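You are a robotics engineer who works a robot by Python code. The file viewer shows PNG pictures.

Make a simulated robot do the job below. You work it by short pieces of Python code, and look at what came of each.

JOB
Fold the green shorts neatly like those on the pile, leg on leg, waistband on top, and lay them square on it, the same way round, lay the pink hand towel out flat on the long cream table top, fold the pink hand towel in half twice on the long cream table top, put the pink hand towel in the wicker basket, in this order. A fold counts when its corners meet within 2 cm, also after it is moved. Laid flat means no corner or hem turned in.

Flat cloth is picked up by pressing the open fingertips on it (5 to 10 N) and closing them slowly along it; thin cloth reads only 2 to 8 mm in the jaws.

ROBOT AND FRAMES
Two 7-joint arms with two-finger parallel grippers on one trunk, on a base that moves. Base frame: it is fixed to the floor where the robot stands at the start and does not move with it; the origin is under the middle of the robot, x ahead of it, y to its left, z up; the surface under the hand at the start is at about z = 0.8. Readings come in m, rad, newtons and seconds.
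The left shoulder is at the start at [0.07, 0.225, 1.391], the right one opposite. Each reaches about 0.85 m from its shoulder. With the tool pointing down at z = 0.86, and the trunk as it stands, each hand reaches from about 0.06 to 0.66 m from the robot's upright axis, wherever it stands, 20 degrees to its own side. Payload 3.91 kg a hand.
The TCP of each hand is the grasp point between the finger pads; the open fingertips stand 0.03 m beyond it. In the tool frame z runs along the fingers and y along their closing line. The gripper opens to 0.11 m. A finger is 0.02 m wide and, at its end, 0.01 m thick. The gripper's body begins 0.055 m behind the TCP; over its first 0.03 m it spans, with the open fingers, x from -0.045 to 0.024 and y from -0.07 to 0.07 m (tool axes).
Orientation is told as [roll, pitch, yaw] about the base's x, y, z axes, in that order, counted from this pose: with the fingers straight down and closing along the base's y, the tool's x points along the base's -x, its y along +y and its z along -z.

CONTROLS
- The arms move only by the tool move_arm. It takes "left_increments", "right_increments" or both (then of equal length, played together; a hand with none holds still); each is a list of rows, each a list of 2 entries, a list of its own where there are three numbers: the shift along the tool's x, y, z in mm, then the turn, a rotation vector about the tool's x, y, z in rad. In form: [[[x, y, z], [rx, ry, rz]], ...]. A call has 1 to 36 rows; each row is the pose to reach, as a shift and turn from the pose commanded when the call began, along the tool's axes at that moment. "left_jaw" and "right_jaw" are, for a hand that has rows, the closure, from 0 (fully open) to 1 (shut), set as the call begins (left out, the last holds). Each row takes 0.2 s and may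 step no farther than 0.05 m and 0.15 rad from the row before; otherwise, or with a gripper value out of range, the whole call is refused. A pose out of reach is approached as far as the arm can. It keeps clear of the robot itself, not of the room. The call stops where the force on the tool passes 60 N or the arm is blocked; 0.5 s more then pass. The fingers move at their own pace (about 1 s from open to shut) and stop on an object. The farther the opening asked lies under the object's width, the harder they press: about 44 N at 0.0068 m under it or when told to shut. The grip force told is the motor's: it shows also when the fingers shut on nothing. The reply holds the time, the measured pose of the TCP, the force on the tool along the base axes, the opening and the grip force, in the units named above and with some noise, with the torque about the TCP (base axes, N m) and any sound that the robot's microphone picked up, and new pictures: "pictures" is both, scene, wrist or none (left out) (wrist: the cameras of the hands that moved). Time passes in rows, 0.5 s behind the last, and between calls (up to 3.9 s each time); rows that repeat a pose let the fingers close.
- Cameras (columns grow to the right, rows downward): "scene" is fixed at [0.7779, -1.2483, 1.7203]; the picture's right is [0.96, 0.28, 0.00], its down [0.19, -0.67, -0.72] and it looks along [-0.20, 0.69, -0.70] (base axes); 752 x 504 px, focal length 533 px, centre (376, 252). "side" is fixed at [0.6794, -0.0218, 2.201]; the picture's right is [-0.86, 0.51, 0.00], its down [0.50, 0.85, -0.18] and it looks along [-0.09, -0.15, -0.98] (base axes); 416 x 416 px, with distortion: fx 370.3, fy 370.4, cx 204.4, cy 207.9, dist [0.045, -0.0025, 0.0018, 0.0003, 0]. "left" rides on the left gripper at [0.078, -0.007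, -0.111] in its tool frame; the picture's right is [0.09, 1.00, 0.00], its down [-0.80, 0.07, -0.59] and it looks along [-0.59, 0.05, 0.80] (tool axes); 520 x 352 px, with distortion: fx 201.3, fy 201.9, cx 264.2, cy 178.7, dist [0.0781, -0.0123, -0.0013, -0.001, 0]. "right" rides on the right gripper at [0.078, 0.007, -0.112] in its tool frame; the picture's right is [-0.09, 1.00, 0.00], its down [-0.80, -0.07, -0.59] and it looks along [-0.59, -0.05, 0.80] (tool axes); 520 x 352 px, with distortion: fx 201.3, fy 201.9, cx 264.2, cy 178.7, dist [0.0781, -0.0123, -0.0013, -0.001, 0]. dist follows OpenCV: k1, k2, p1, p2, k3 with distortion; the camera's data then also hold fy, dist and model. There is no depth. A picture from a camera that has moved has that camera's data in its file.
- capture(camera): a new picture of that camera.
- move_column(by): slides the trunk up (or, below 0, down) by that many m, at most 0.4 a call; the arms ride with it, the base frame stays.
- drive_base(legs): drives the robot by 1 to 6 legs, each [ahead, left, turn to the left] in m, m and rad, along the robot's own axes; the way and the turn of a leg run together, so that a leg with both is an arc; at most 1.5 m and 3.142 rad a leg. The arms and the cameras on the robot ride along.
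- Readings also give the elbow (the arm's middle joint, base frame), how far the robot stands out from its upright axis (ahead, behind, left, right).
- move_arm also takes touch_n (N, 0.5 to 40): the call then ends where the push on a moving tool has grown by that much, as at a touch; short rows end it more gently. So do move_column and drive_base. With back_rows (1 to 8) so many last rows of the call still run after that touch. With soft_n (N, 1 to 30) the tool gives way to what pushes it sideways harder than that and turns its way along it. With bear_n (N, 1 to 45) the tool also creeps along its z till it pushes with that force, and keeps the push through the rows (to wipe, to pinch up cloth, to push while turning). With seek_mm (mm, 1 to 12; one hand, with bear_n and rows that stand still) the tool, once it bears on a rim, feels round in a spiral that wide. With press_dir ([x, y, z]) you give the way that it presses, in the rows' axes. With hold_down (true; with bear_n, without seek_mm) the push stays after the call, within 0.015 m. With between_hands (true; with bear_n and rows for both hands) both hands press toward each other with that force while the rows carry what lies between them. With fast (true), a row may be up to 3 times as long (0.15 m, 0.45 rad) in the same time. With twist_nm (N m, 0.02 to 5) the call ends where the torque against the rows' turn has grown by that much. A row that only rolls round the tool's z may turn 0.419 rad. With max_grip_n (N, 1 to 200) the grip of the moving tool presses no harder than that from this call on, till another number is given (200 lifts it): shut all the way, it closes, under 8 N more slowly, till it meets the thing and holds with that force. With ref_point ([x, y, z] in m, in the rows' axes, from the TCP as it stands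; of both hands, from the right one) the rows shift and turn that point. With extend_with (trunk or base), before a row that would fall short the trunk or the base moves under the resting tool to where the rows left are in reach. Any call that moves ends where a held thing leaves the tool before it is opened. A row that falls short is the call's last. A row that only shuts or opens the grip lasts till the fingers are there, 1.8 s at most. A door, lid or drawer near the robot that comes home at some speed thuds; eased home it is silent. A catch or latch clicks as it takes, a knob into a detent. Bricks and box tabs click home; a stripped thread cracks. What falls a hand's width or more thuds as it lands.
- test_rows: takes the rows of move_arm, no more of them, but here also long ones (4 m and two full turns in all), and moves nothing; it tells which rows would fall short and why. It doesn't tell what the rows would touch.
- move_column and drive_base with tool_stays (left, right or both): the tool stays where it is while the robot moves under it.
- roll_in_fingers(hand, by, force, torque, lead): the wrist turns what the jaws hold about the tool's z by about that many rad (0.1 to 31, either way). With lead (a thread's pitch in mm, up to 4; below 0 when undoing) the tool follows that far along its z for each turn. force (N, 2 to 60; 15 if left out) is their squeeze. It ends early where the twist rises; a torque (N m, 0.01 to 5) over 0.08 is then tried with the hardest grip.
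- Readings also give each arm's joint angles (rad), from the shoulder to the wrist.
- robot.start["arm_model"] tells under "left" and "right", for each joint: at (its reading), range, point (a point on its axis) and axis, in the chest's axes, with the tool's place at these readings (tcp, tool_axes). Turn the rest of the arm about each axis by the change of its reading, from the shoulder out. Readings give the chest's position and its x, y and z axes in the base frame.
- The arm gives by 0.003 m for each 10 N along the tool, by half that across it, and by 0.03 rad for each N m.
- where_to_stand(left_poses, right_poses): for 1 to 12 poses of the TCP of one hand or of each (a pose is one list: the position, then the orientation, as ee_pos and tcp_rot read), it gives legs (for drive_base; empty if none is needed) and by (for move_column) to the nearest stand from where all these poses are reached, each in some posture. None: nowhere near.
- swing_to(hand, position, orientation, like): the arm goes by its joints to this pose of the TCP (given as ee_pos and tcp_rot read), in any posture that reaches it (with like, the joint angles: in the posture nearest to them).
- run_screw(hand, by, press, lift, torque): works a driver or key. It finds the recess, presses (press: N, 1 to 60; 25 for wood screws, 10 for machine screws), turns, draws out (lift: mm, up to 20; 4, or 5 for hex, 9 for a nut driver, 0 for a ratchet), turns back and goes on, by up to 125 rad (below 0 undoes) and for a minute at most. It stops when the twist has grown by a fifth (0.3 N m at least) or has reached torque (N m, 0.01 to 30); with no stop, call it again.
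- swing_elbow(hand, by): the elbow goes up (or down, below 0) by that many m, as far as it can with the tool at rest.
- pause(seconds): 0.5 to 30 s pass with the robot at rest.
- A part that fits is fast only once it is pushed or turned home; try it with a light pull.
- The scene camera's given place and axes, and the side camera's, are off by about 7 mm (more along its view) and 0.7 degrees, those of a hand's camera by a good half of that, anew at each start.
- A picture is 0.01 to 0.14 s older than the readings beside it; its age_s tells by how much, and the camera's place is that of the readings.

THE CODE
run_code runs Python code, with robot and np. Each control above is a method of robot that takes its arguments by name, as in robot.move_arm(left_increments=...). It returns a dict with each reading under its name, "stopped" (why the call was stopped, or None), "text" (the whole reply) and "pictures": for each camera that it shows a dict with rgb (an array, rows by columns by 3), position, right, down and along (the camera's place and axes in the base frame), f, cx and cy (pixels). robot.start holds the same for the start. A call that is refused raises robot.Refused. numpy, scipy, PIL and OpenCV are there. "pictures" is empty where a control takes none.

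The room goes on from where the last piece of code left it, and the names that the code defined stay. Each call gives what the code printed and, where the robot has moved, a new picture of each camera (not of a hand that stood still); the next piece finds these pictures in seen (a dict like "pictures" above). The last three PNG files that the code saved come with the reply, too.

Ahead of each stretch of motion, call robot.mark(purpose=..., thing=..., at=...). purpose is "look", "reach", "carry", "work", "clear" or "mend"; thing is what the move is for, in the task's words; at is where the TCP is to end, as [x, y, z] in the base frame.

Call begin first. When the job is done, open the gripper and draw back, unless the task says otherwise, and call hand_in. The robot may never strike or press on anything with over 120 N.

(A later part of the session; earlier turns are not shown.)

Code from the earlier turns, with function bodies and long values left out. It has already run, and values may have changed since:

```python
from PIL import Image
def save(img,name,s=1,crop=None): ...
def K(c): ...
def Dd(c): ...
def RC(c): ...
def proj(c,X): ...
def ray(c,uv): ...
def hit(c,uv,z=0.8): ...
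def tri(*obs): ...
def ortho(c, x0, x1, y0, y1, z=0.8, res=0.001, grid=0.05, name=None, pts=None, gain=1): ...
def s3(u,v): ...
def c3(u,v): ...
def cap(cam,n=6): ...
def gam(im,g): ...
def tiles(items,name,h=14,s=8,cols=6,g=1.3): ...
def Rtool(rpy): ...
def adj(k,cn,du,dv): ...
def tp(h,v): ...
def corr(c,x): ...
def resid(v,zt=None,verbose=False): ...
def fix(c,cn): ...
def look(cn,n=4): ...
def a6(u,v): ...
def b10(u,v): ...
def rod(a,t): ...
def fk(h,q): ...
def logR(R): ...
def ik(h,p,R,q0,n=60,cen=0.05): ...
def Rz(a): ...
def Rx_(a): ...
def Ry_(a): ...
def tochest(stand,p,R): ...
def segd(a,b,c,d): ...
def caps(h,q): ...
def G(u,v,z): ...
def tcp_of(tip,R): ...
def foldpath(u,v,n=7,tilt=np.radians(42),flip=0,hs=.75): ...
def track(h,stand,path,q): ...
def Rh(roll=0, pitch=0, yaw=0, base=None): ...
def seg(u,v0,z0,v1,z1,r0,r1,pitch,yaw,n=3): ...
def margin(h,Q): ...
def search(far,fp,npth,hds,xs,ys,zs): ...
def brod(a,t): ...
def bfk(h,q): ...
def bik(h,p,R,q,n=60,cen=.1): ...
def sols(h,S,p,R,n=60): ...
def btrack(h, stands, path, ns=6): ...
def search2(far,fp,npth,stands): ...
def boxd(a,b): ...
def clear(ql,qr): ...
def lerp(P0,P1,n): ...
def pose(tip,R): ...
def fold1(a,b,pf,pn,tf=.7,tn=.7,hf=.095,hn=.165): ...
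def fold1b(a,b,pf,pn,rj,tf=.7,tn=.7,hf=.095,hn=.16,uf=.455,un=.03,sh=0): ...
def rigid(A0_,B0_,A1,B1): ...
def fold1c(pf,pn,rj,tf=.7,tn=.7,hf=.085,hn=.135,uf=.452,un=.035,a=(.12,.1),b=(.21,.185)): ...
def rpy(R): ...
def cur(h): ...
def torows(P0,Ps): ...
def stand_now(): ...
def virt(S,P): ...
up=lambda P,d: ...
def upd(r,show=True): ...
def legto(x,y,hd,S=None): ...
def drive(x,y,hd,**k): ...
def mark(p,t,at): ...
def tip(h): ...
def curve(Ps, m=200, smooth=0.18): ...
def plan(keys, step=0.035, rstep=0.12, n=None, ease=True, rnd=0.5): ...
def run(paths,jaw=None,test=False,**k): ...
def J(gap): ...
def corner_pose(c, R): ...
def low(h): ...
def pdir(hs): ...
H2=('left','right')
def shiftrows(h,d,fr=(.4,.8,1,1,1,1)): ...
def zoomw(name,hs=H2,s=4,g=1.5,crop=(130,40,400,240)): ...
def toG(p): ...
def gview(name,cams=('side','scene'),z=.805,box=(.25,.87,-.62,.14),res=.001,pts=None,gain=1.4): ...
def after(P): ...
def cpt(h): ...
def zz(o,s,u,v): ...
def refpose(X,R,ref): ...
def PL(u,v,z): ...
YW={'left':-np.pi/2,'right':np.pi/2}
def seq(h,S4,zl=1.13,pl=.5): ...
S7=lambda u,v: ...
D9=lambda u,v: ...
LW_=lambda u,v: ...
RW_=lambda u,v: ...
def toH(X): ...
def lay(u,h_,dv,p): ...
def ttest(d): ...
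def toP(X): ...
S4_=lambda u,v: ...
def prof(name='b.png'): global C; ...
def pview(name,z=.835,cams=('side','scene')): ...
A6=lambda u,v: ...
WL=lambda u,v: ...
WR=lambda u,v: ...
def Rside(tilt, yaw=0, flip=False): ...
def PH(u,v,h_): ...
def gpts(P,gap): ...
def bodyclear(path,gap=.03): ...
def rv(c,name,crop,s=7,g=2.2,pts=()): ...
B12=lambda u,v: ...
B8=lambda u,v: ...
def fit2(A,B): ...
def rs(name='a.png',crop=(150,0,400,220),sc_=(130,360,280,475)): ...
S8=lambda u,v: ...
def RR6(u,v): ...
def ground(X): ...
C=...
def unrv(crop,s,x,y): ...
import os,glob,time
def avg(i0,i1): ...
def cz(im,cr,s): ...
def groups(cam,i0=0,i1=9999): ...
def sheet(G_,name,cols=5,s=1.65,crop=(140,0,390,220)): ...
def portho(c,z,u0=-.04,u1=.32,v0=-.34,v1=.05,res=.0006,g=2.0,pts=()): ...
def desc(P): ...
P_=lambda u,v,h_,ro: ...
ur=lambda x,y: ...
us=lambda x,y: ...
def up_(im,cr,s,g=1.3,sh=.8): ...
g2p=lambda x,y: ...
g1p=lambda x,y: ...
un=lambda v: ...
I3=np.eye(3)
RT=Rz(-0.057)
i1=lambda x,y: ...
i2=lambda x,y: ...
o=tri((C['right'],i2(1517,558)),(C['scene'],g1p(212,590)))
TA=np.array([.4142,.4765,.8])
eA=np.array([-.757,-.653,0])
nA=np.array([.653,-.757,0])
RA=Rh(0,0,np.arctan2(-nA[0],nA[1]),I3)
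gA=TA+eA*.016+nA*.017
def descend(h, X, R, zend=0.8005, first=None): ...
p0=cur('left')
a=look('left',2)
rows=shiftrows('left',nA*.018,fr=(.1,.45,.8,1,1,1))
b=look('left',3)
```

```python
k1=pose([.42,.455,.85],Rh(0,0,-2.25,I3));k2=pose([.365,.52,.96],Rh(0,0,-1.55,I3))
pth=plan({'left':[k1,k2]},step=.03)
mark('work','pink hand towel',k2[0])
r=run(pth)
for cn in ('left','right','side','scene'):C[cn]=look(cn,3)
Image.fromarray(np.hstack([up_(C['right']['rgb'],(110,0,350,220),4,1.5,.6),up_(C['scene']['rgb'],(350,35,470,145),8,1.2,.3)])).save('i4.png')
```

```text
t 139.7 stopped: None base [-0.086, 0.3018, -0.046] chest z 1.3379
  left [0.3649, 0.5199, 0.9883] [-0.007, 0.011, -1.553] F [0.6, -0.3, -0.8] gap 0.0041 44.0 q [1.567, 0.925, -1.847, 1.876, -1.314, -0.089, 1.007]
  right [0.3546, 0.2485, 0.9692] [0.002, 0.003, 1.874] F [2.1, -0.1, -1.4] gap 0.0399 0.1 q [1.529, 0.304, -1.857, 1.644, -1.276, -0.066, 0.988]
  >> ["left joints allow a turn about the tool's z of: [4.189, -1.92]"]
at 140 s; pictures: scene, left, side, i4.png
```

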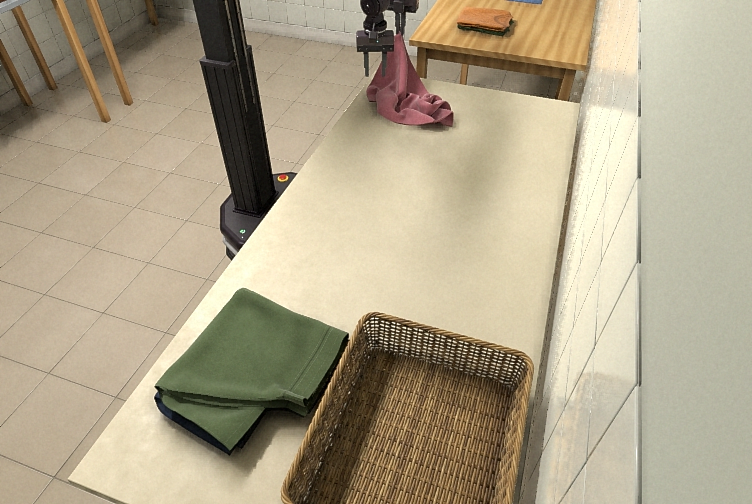

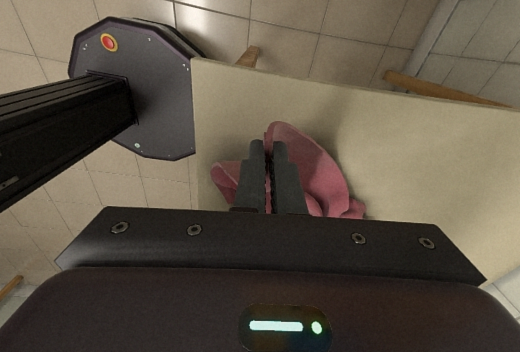

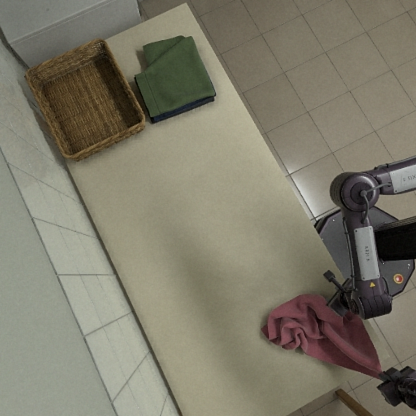

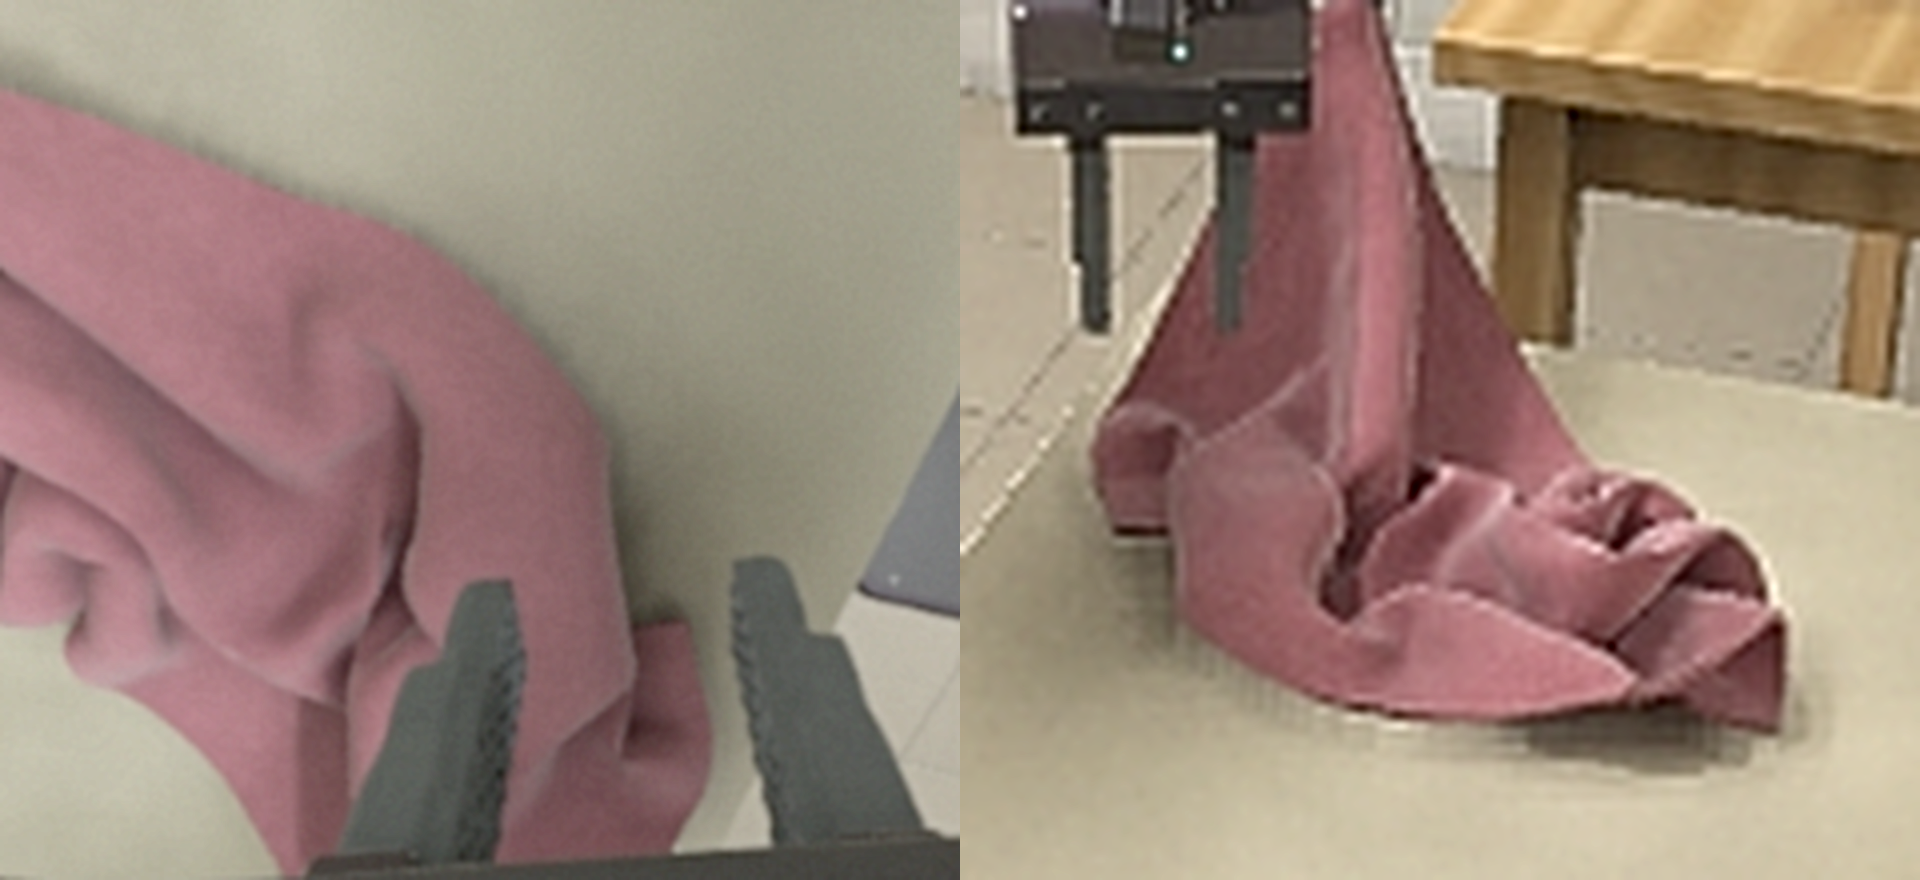

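```python
for cn in ('left','right','side','scene'):C[cn]=look(cn,8)
Image.fromarray(np.hstack([up_(C['right']['rgb'],(220,100,320,220),8,1.7,.8),up_(C['scene']['rgb'],(355,65,415,125),16,1.4,.3)])).save('i5.png')
Image.fromarray(np.hstack([up_(C['left']['rgb'],(190,110,370,230),6,1.7,.8),up_(C['side']['rgb'],(255,280,395,400),6,1.6,.8)])).save('i6.png')
ur=lambda x,y:np.array([110+(x+.5)/4-.5,(y+.5)/4-.5]);us=lambda x,y:np.array([350+(x-960+.5)/8-.5,35+(y+.5)/8-.5])
print(tri((C['right'],ur(690,622)),(C['scene'],us(1112,528))))
```

```text
(array([0.3119, 0.3177, 0.8069]), [array([0.3, 0. ]), array([ 0.1, -0. ])])
at 140 s; pictures: i5.png, i6.png
```

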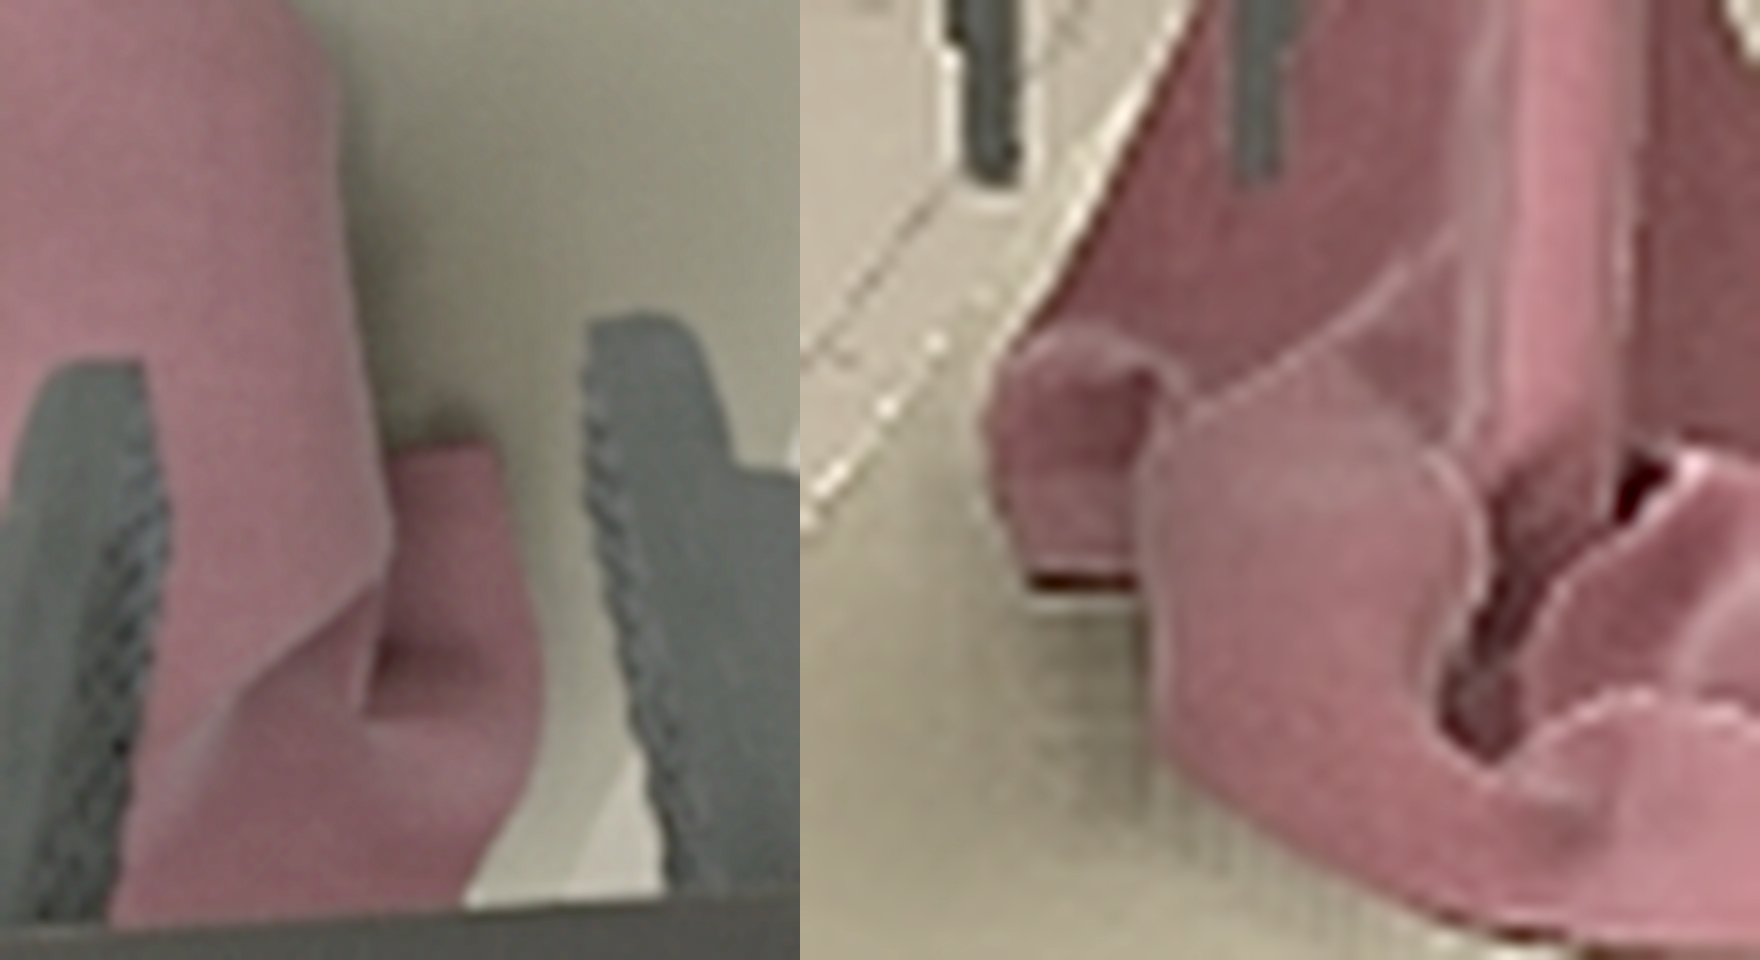

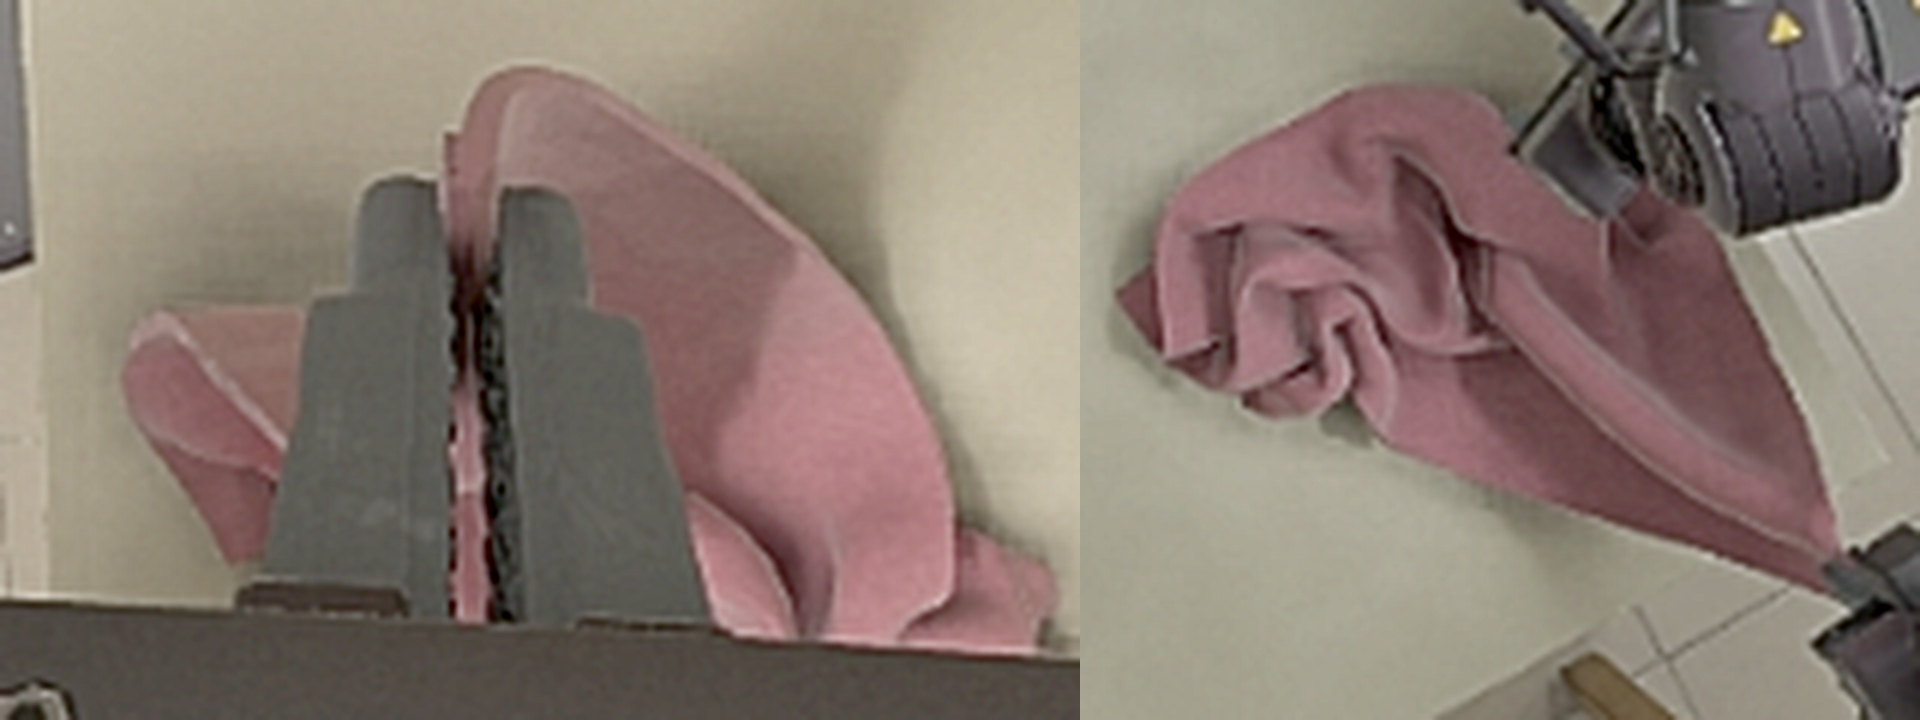

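```python
ur=lambda x,y:np.array([220+(x+.5)/8-.5,100+(y+.5)/8-.5]);us=lambda x,y:np.array([355+(x-800+.5)/16-.5,65+(y+.5)/16-.5])
print(tri((C['right'],ur(496,447)),(C['scene'],us(1030,572))))
for nm,p in dict(B=(496,447),side=(388,452),e1=(520,560),e2=(543,670),w0=(340,200),w1=(392,530),w2=(365,715),h=(450,722)).items():
    print(nm,[hit(C['right'],ur(*p),z)[:2].round(4) for z in(.804,.82,.84)])
print('hump',tri((C['right'],ur(540,720)),(C['scene'],us(990,400))))
print('hump2',tri((C['right'],ur(368,718)),(C['scene'],us(1165,385))))
print('w1',tri((C['right'],ur(388,560)),(C['scene'],us(1160,430))))
o=ortho(C['right'],.26,.40,.25,.40,z=.806,res=.0002,grid=.02,gain=1.8);Image.fromarray(o).save('i7.png')
```

```text
(array([0.313 , 0.3177, 0.808 ]), [array([0.2, 0. ]), array([ 0.1, -0. ])])
B [array([0.3124, 0.32  ]), array([0.316 , 0.3114]), array([0.3204, 0.3006])]
side [array([0.3326, 0.3255]), array([0.335 , 0.3166]), array([0.3379, 0.3054])]
e1 [array([0.3007, 0.3442]), array([0.3049, 0.3342]), array([0.3102, 0.3217])]
e2 [array([0.2881, 0.3703]), array([0.2931, 0.3588]), array([0.2994, 0.3443])]
w0 [array([0.3521, 0.2785]), array([0.3534, 0.2723]), array([0.3549, 0.2646])]
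w1 [array([0.3277, 0.3427]), array([0.3304, 0.3328]), array([0.3337, 0.3204])]
w2 [array([0.3226, 0.3905]), array([0.3256, 0.3778]), array([0.3293, 0.3618])]
h [array([0.304 , 0.3885]), array([0.308 , 0.3758]), array([0.3131, 0.3601])]
hump (array([0.2872, 0.3763, 0.8135]), [array([0.5, 0. ]), array([0.2, 0. ])])
hump2 (array([0.3255, 0.3762, 0.8229]), [array([-0.1,  0. ]), array([-0., -0.])])
w1 (array([0.3352, 0.3283, 0.8385]), [array([-1.8,  0.1]), array([-0.8, -0. ])])
at 140 s; pictures: i7.png
```

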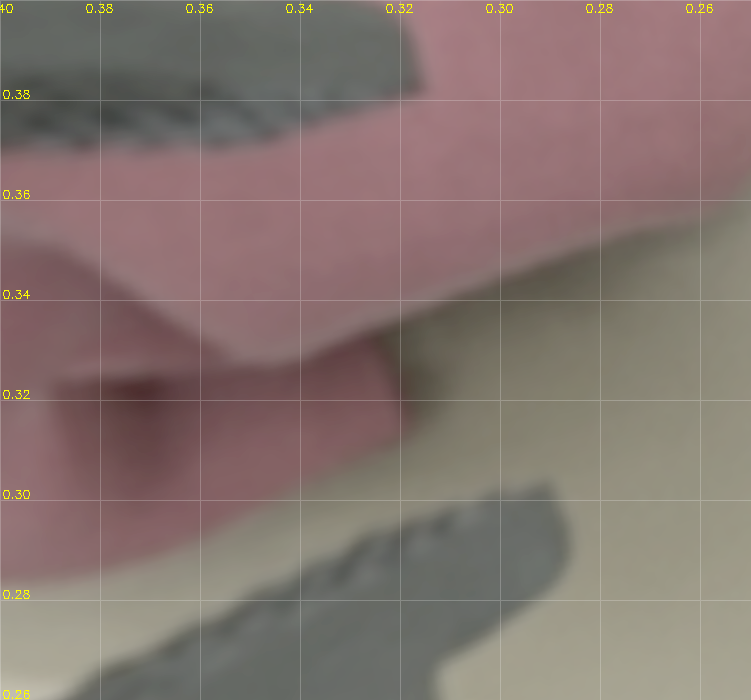

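```python
TB=np.array([.313,.3177,.8]);eB=np.array([-.42,.907,0]);nB=np.array([.907,.42,0]);RB=Rh(0,0,2.0,I3)
PBn=lambda n_,z:pose(TB+eB*.015+nB*n_+[0,0,z-.8],RB)
rows=plan({'right':[PBn(-.007,.875)]},ease=False,step=.028)['right']
rows=[lerp(cur('right'),rows[0],3)[1]]+rows+[PBn(-.007,.848),PBn(-.006,.826),PBn(.001,.816),PBn(.010,.814),PBn(.013,.811)]
mark('reach','pink hand towel',rows[-1][0])
r=run({'right':rows},jaw={'right':J(.042)})
a=look('right',4);Image.fromarray(up_(a['rgb'],(160,40,380,230),5,1.9,.6)).save('i8.png')
```

```text
t 142.5 stopped: None base [-0.086, 0.3018, -0.046] chest z 1.3379
  left [0.3653, 0.5204, 0.988] [-0.007, 0.007, -1.552] F [1.0, -0.1, -0.6] gap 0.0041 43.9 q [1.566, 0.925, -1.845, 1.874, -1.312, -0.089, 1.005]
  right [0.3184, 0.337, 0.8418] [0.002, 0.002, 1.998] F [0.9, -1.9, -0.2] gap 0.0428 0.1 q [1.265, -0.03, -1.993, 1.285, -1.093, -0.185, 0.86]
  >> ["right joints allow a turn about the tool's z of: [2.618, -4.189]"]
at 143 s; pictures: scene, right, side, i8.png
```

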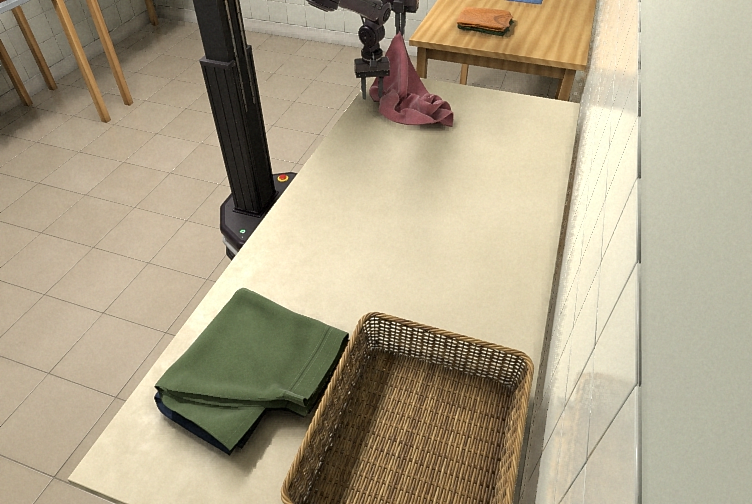

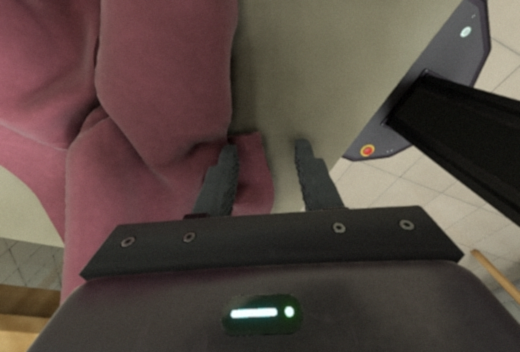

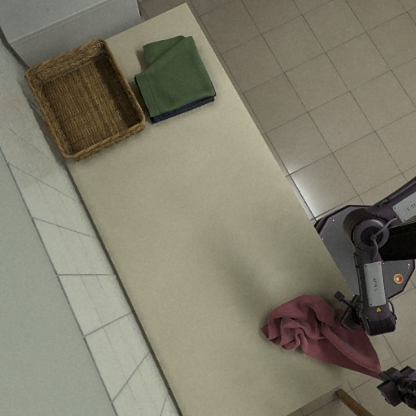

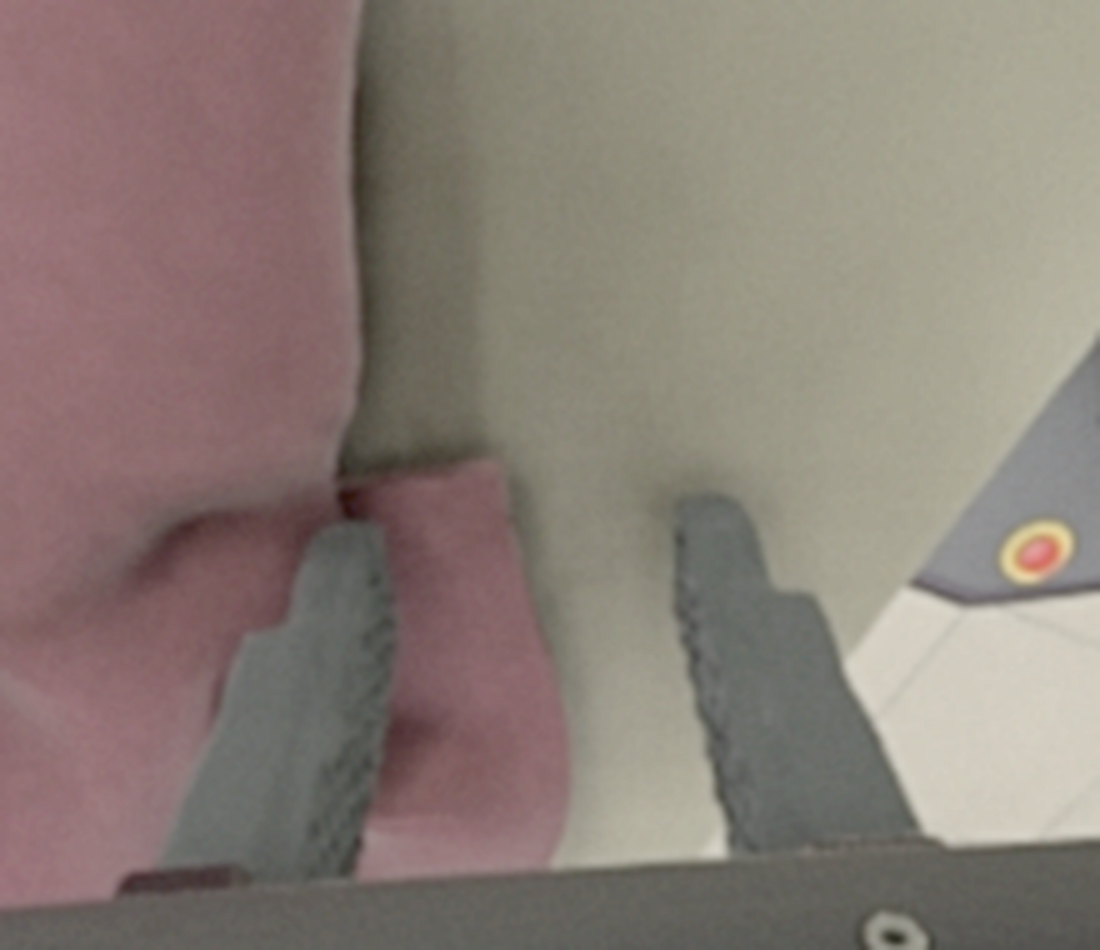

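```python
mark('reach','pink hand towel',PBn(.014,.8005)[0])
r=run({'right':[PBn(.0135,.807),PBn(.014,.803),PBn(.014,.8005)]})
r=run({'right':shiftrows('right',nB*0,fr=(1,1,1,1,1,1))},jaw={'right':1},bear_n=6)
a=look('right',4);Image.fromarray(up_(a['rgb'],(160,40,380,230),5,1.9,.6)).save('i9.png')
```

```text
t 143.8 stopped: None base [-0.086, 0.3017, -0.046] chest z 1.3381
  left [0.364, 0.5195, 0.9887] [-0.005, 0.007, -1.552] F [1.7, 0.2, -0.9] gap 0.0041 44.3 q [1.564, 0.923, -1.845, 1.871, -1.312, -0.087, 1.005]
  right [0.3194, 0.3375, 0.8358] [-0.011, 0.002, 1.999] F [-1.2, -3.6, 15.9] gap 0.0426 0.1 q [1.251, -0.037, -2.002, 1.262, -1.073, -0.194, 0.845]
  >> ["right joints allow a turn about the tool's z of: [4.538, -4.189]"]
t 145.8 stopped: None base [-0.086, 0.3018, -0.046] chest z 1.3379
  left [0.3647, 0.5197, 0.9888] [-0.007, 0.007, -1.552] F [1.5, 0.6, -1.5] gap 0.0041 43.6 q [1.566, 0.925, -1.845, 1.876, -1.314, -0.087, 1.007]
  right [0.3204, 0.338, 0.8382] [-0.002, 0.0, 1.998] F [1.9, -0.2, 5.7] gap 0.0024 44.4 q [1.257, -0.035, -1.995, 1.264, -1.084, -0.185, 0.846]
  >> ["right joints allow a turn about the tool's z of: [4.712, -4.189]"]
at 146 s; pictures: scene, right, side, i9.png
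```

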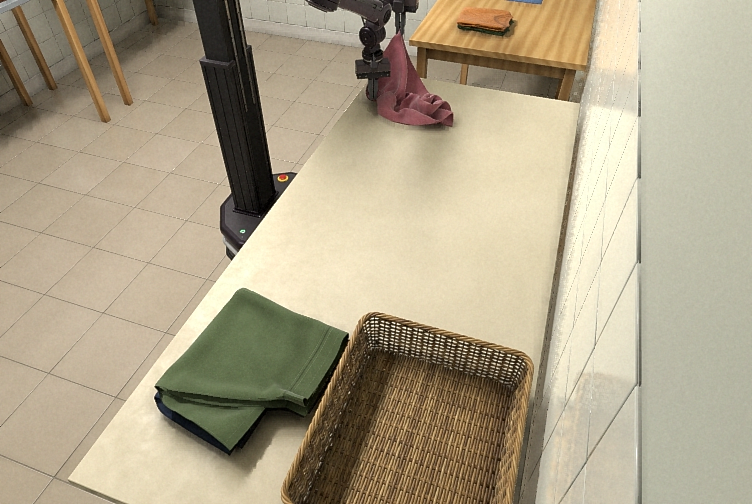

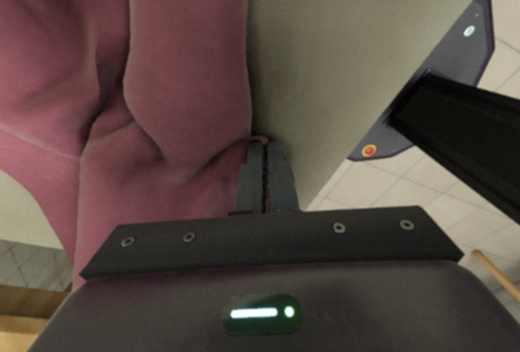

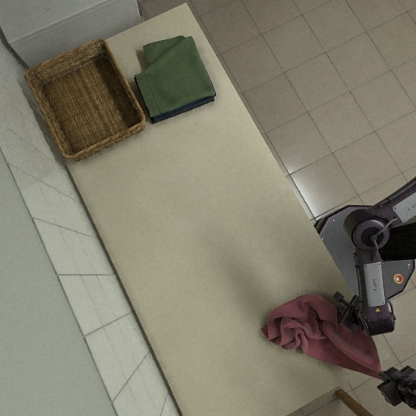

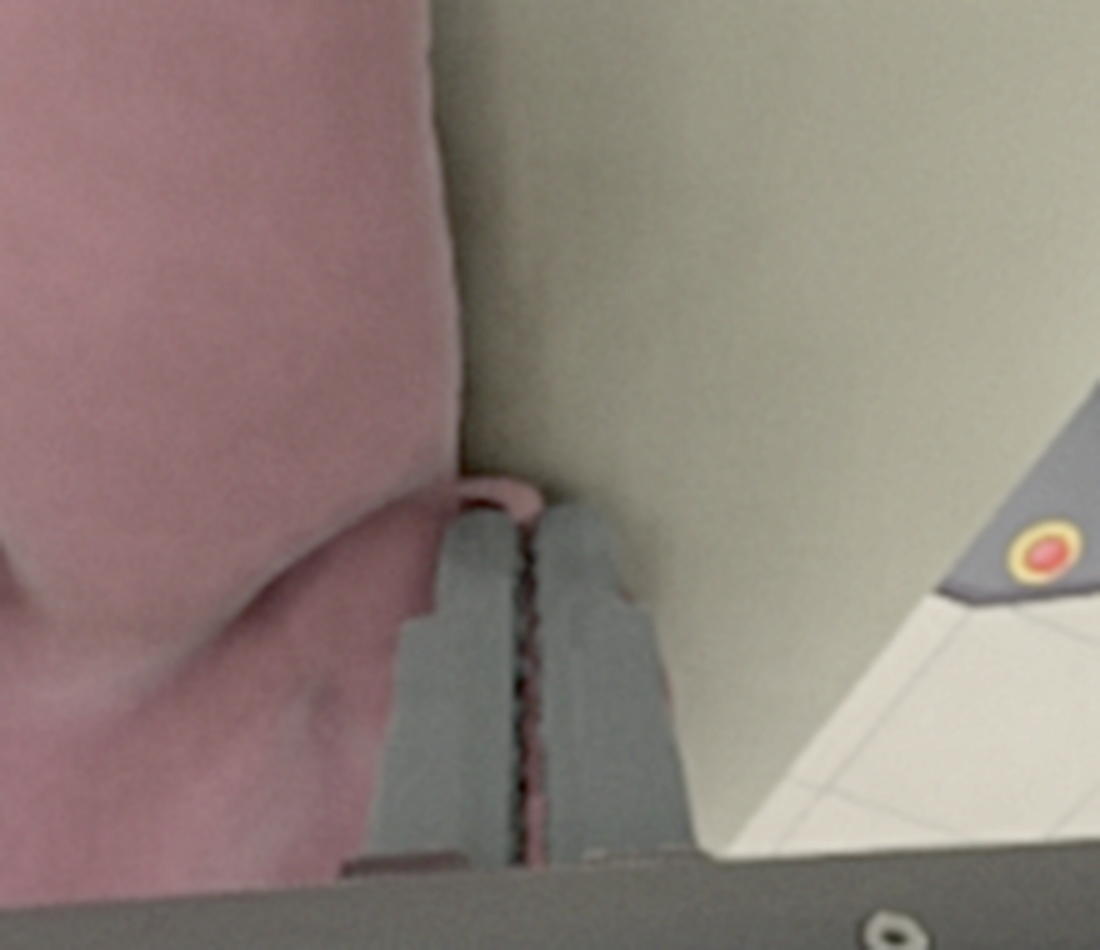

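```python
PT=lambda h,x,y,z,pt=0,ro=0,dy=0:pose([x,y,z],Rh(ro,pt,YW[h]+dy,RT))
kR=[PT('right',.312,.325,.845,0,0,.38),PT('right',.33,.25,.94,.1,0,.15),PT('right',.385,.20,1.04,.3)]
kL=[PT('left',.367,.515,.965,.02),PT('left',.378,.495,.995,.12),PT('left',.40,.46,1.04,.3)]
pth=plan({'left':kL,'right':kR},step=.03)
print(len(pth['left']),max(np.linalg.norm((a[0]+.03*a[1][:,2])-(b[0]+.03*b[1][:,2])) for a,b in zip(pth['left'],pth['right'])))
mark('work','pink hand towel',kR[-1][0])
r=run(pth)
for cn in ('left','right','side','scene'):C[cn]=look(cn,3)
Image.fromarray(np.hstack([up_(C[h]['rgb'],(120,0,420,230),3.2,1.6,.6) for h in('left','right')])).save('j1.png')
Image.fromarray(np.hstack([up_(C['side']['rgb'],(245,265,395,405),6,1.6,.8),up_(C['scene']['rgb'],(340,0,480,140),6,1.4,.3)])).save('j2.png')
```

```text
12 0.26043233286210826
t 149.1 stopped: None base [-0.086, 0.3018, -0.046] chest z 1.3368
  left [0.3915, 0.4603, 1.0685] [0.298, 0.002, -1.628] F [-1.5, -0.5, -0.9] gap 0.0041 43.8 q [1.789, 0.859, -1.868, 2.082, -1.279, -0.222, 1.187]
  right [0.3759, 0.199, 1.0654] [-0.3, -0.002, 1.52] F [0.4, 0.4, -1.9] gap 0.0022 43.7 q [1.822, 0.504, -1.901, 1.99, -1.26, -0.183, 1.466]
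  >> ["left joints allow a turn about the tool's z of: [4.363, -1.745]", "right joints allow a turn about the tool's z of: [1.571, -4.712]"]
at 149 s; pictures: scene, right, left, side, j1.png, j2.png
```

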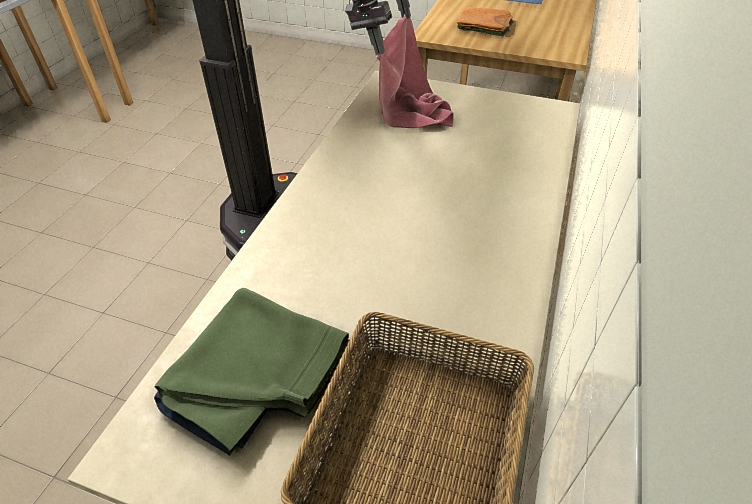

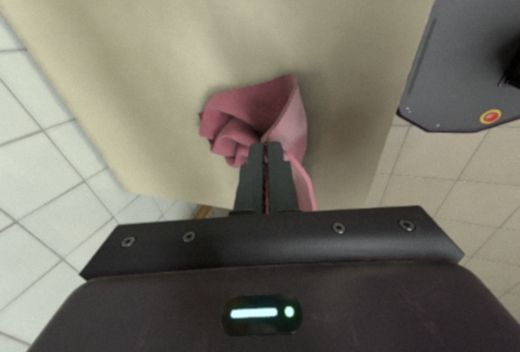

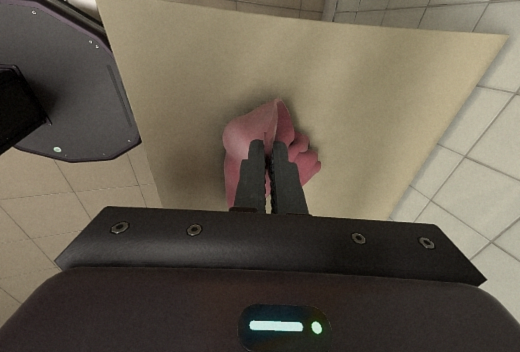

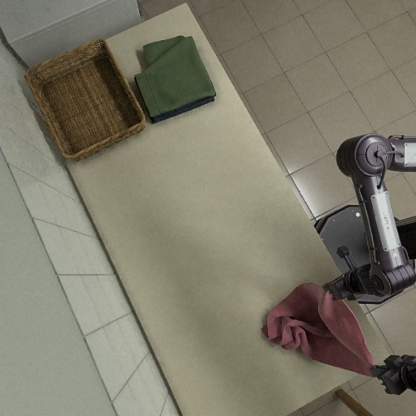

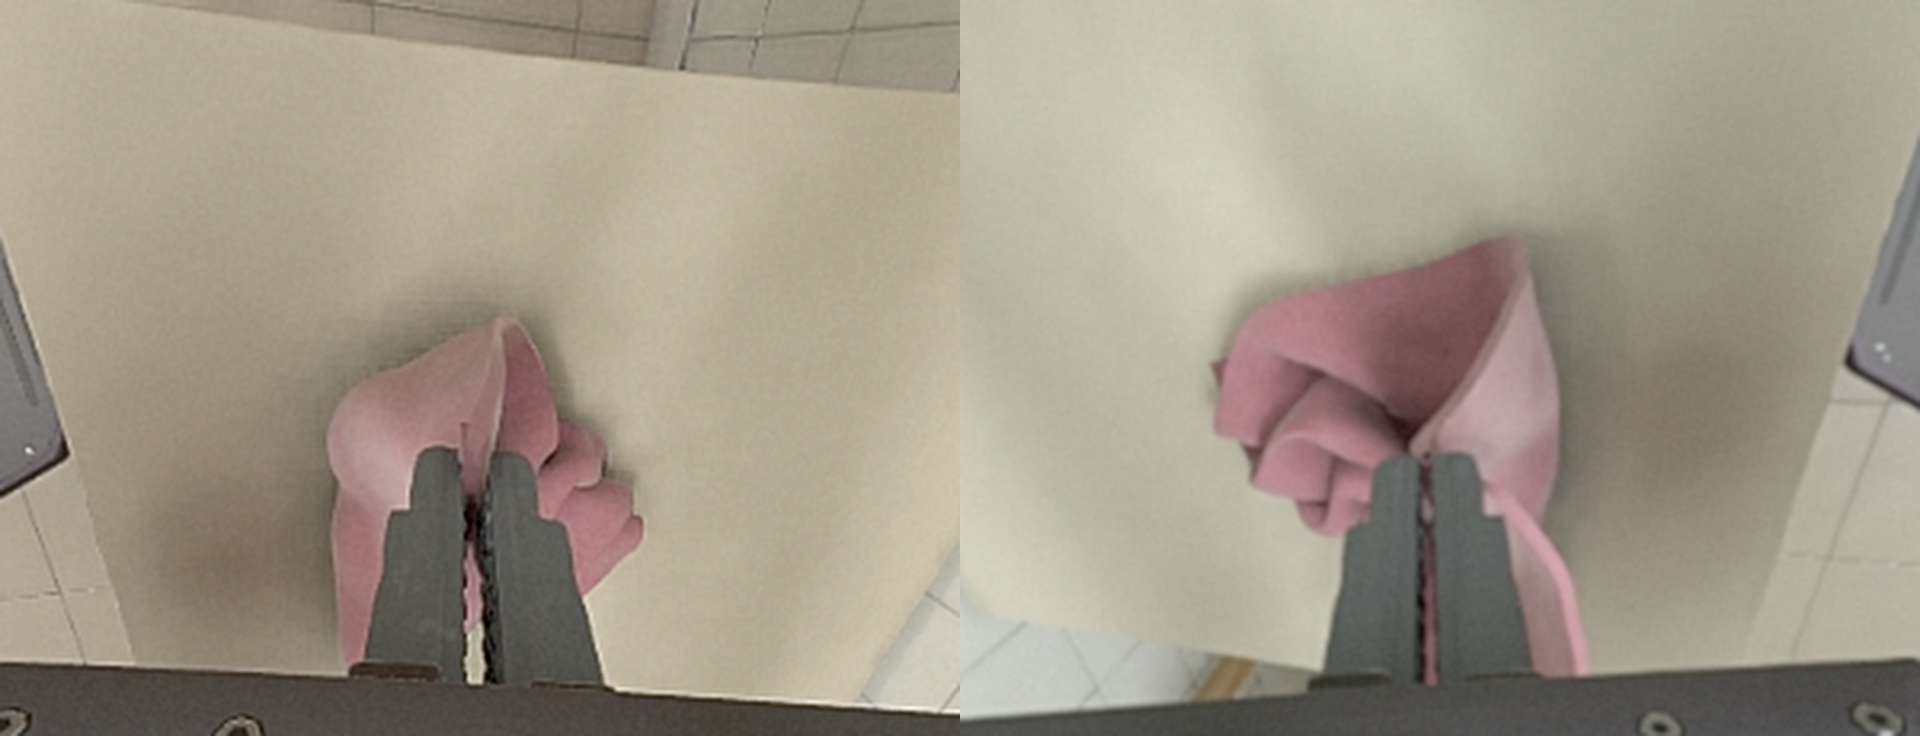

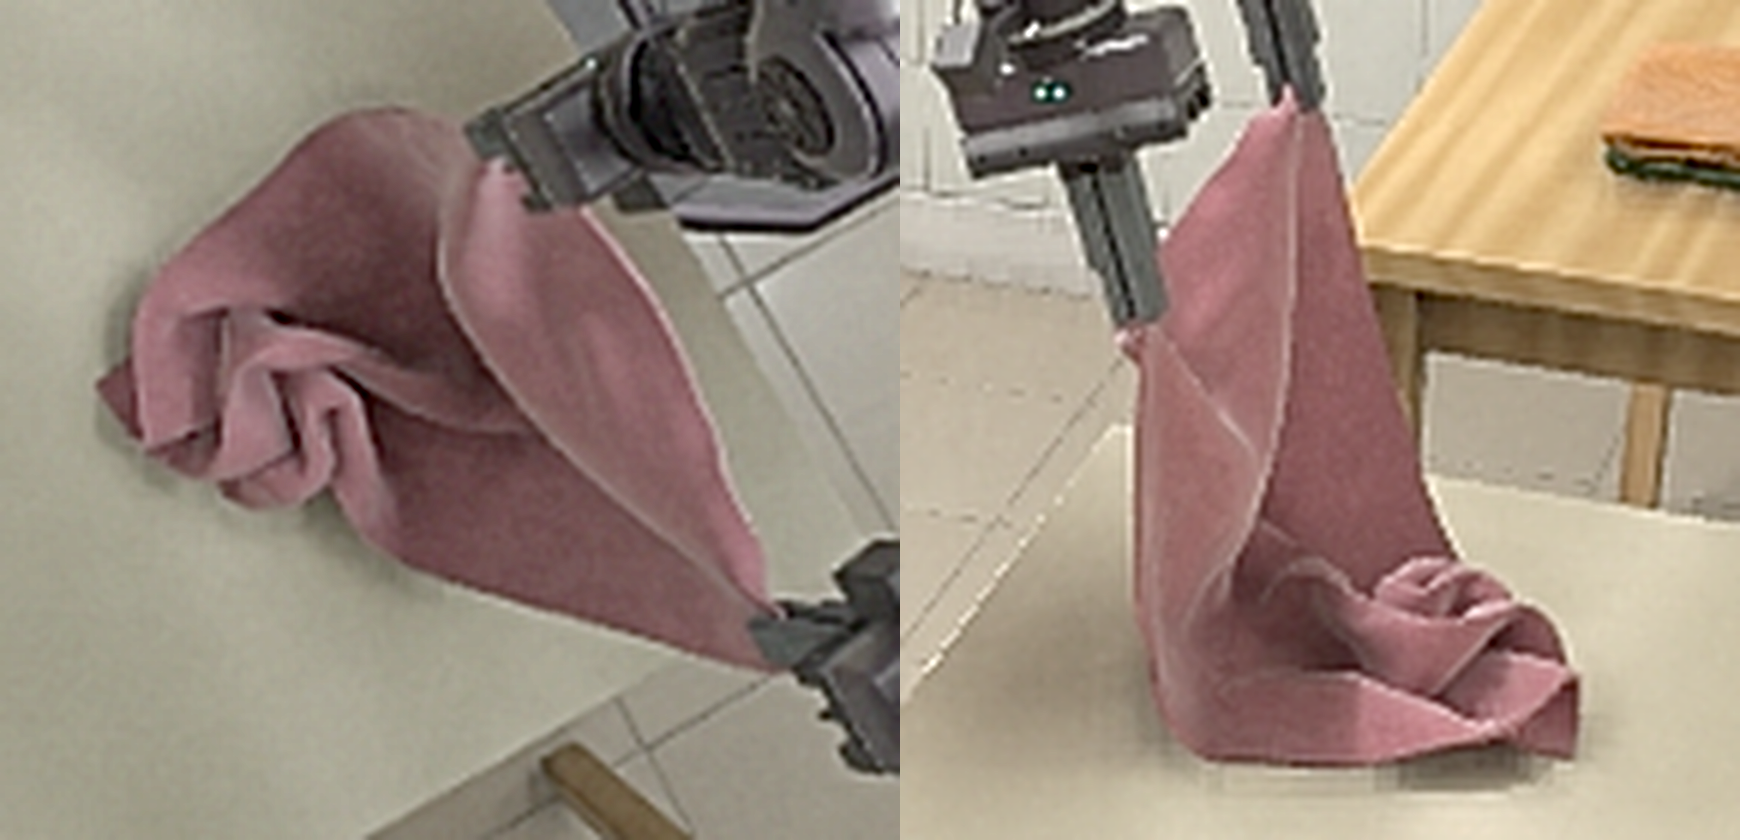

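```python
def curve_tri(c1,pts1,c2,pts2):
    # for each point in view 1 find depth where it meets the polyline in view 2
    P2=np.array(pts2,float);s=np.linspace(0,len(P2)-1,400);D=np.c_[np.interp(s,range(len(P2)),P2[:,0]),np.interp(s,range(len(P2)),P2[:,1])]
    out=[]
    for p in pts1:
        zs=np.linspace(.8,1.5,1400);X=np.array([hit(c1,p,z) for z in zs[[0,-1]]]);X=X[0]+(X[1]-X[0])*np.linspace(0,1,1400)[:,None]
        u=np.array(proj(c2,X));d=np.linalg.norm(u[:,None]-D[None],axis=2).min(1);d[~np.isfinite(d)]=1e9;i=d.argmin();out.append(np.r_[X[i],d[i]])
    return np.array(out)
sdp=lambda x,y:np.array([245+(x+.5)/6-.5,265+(y+.5)/6-.5])
ed=[sdp(*p) for p in[(585,212),(640,280),(683,358),(715,445),(738,505),(765,555)]]
rp=[np.array([120+(x-960+.5)/3.2-.5,(y+.5)/3.2-.5]) for x,y in[(1440,462),(1490,490),(1530,525),(1560,570),(1575,620),(1583,672)]]
print(curve_tri(C['side'],ed,C['right'],rp).round(3))
scp=[np.array([340+(x-900+.5)/6-.5,(y+.5)/6-.5]) for x,y in[(1140,330),(1150,270),(1165,235),(1210,180),(1255,120),(1290,100)]]
print(curve_tri(C['side'],ed,C['scene'],scp).round(3))
print(tip('left'),tip('right'))
```

```text
[[ 0.354  0.262  1.006  0.026]
 [ 0.344  0.308  0.989  9.317]
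 [ 0.334  0.366  0.941 18.455]
 [ 0.33   0.43   0.883 20.641]
 [ 0.327  0.477  0.841 21.981]
 [ 0.32   0.521  0.803 24.763]]
[[0.361 0.255 1.034 3.115]
 [0.351 0.302 1.013 2.364]
 [0.353 0.345 1.009 0.009]
 [0.369 0.38  1.028 0.046]
 [0.379 0.404 1.042 0.06 ]
 [0.382 0.428 1.043 0.05 ]]
[0.4003 0.4599 1.0398] [0.3848 0.1986 1.0367]
at 149 s; pictures: none, as the robot has not moved
```

```python
Ot=np.array([.2341,0,0.]);aT=RT[:,0];bT=RT[:,1]
def TT(a,b,z): return Ot+a*aT+b*bT+[0,0,z]
def toT(X): return RT.T@(np.array(X)-Ot)
RL90=RT@Rz(-np.pi/2)   # frame whose 'ahead' is -b
WD=.283
def laypose(h,b,z,pt,w=WD,a0=.21,ro=0):
    return pose(TT(a0+(w/2 if h=='left' else -w/2),b,z),Rh(ro,pt,YW[h],RL90))
def laykeys(h,L=.53,bend=.15,p0=.9,drag=.1,pe=.25):
    b0=bend-L-drag+.05
    return [laypose(h,b0,.8+L+.02,p0),laypose(h,b0+.13,.8+L-.07,p0-.1),laypose(h,b0+.35,.8+L-.29,(p0+pe)/2),laypose(h,bend-.04,.83,pe+.05),laypose(h,bend,.808,pe)]
def dens(ks,n=3):
    out=[ks[0]]
    for a,b in zip(ks[:-1],ks[1:]): out+=lerp(a,b,n+1)[1:]
    return out
def seeds(h,S,P): return np.array(sols(h,S,*P,n=40)[0])
def trk(h,S,path,q0):
    q=np.array(q0).reshape(-1,7);E=np.zeros(len(q));Q=[]
    for p,R in path:
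        pc,Rc=tochest(S,p,R);q2,e=bik(h,np.tile(pc,(len(q),1)),np.tile(Rc,(len(q),1,1)),q,25);E=np.maximum(E,e+(np.abs(q2-q).max(1)>.9)*(len(Q)>0));q=q2;Q.append(q)
    return np.array(Q).transpose(1,0,2),E
t0=time.time();res=[]
for hd in(-.6,-.9,-1.2):
  for a_ in(-.12,-.22):
    for b_ in(.2,.32):
      for p0 in (.7,1.1):
        X=TT(a_,b_,0);S=(X[0],X[1],hd-.057,1.36);Qs={};Es={}
        for h in H2:
            pth=dens(laykeys(h,p0=p0));q0=seeds(h,S,pth[len(pth)//2])
            if not len(q0):Es[h]=9;continue
            Q1,E1=trk(h,S,pth[len(pth)//2::-1],q0);Q2,E2=trk(h,S,pth[len(pth)//2:],q0);E=np.maximum(E1,E2);i=E.argmin();Es[h]=E[i];Qs[h]=np.vstack([Q1[i][::-1],Q2[i][1:]])
        cl=np.min([clear(a,b) for a,b in zip(Qs['left'],Qs['right'])],0).round(3) if len(Qs)==2 else None
        print(hd,a_,b_,p0,{h:round(float(e),3) for h,e in Es.items()},cl)
print(time.time()-t0)
```

```text
-0.6 -0.12 0.2 0.7 {'left': 0.06, 'right': 9.0} None
-0.6 -0.12 0.2 1.1 {'left': 1.003, 'right': 9.0} None
-0.6 -0.12 0.32 0.7 {'left': 0.168, 'right': 0.007} [0.145 0.062]
-0.6 -0.12 0.32 1.1 {'left': 0.119, 'right': 0.036} [0.145 0.054]
-0.6 -0.22 0.2 0.7 {'left': 0.096, 'right': 0.006} [0.111 0.046]
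-0.6 -0.22 0.2 1.1 {'left': 0.078, 'right': 0.01} [0.109 0.046]
-0.6 -0.22 0.32 0.7 {'left': 0.203, 'right': 0.0} [0.107 0.1  ]
-0.6 -0.22 0.32 1.1 {'left': 0.157, 'right': 0.0} [0.104 0.1  ]
-0.9 -0.12 0.2 0.7 {'left': 0.0, 'right': 0.02} [ 0.12  -0.024]
-0.9 -0.12 0.2 1.1 {'left': 0.0, 'right': 9.0} None
-0.9 -0.12 0.32 0.7 {'left': 0.087, 'right': 0.0} [0.093 0.034]
-0.9 -0.12 0.32 1.1 {'left': 0.043, 'right': 0.0} [0.08 0.03]
-0.9 -0.22 0.2 0.7 {'left': 0.032, 'right': 1.0} [-0.042  0.022]
-0.9 -0.22 0.2 1.1 {'left': 0.0, 'right': 9.0} None
-0.9 -0.22 0.32 0.7 {'left': 0.125, 'right': 0.007} [0.074 0.047]
-0.9 -0.22 0.32 1.1 {'left': 0.082, 'right': 0.0} [0.067 0.047]
-1.2 -0.12 0.2 0.7 {'left': 0.0, 'right': 9.0} None
-1.2 -0.12 0.2 1.1 {'left': 0.0, 'right': 9.0} None
-1.2 -0.12 0.32 0.7 {'left': 0.027, 'right': 0.003} [0.017 0.036]
-1.2 -0.12 0.32 1.1 {'left': 0.0, 'right': 0.0} [0.121 0.047]
-1.2 -0.22 0.2 0.7 {'left': 0.0, 'right': 9.0} None
-1.2 -0.22 0.2 1.1 {'left': 0.0, 'right': 9.0} None
-1.2 -0.22 0.32 0.7 {'left': 0.068, 'right': 0.032} [-0.006  0.027]
-1.2 -0.22 0.32 1.1 {'left': 0.012, 'right': 0.0} [-0.026  0.027]
5.488001823425293
at 149 s; pictures: none, as the robot has not moved
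```

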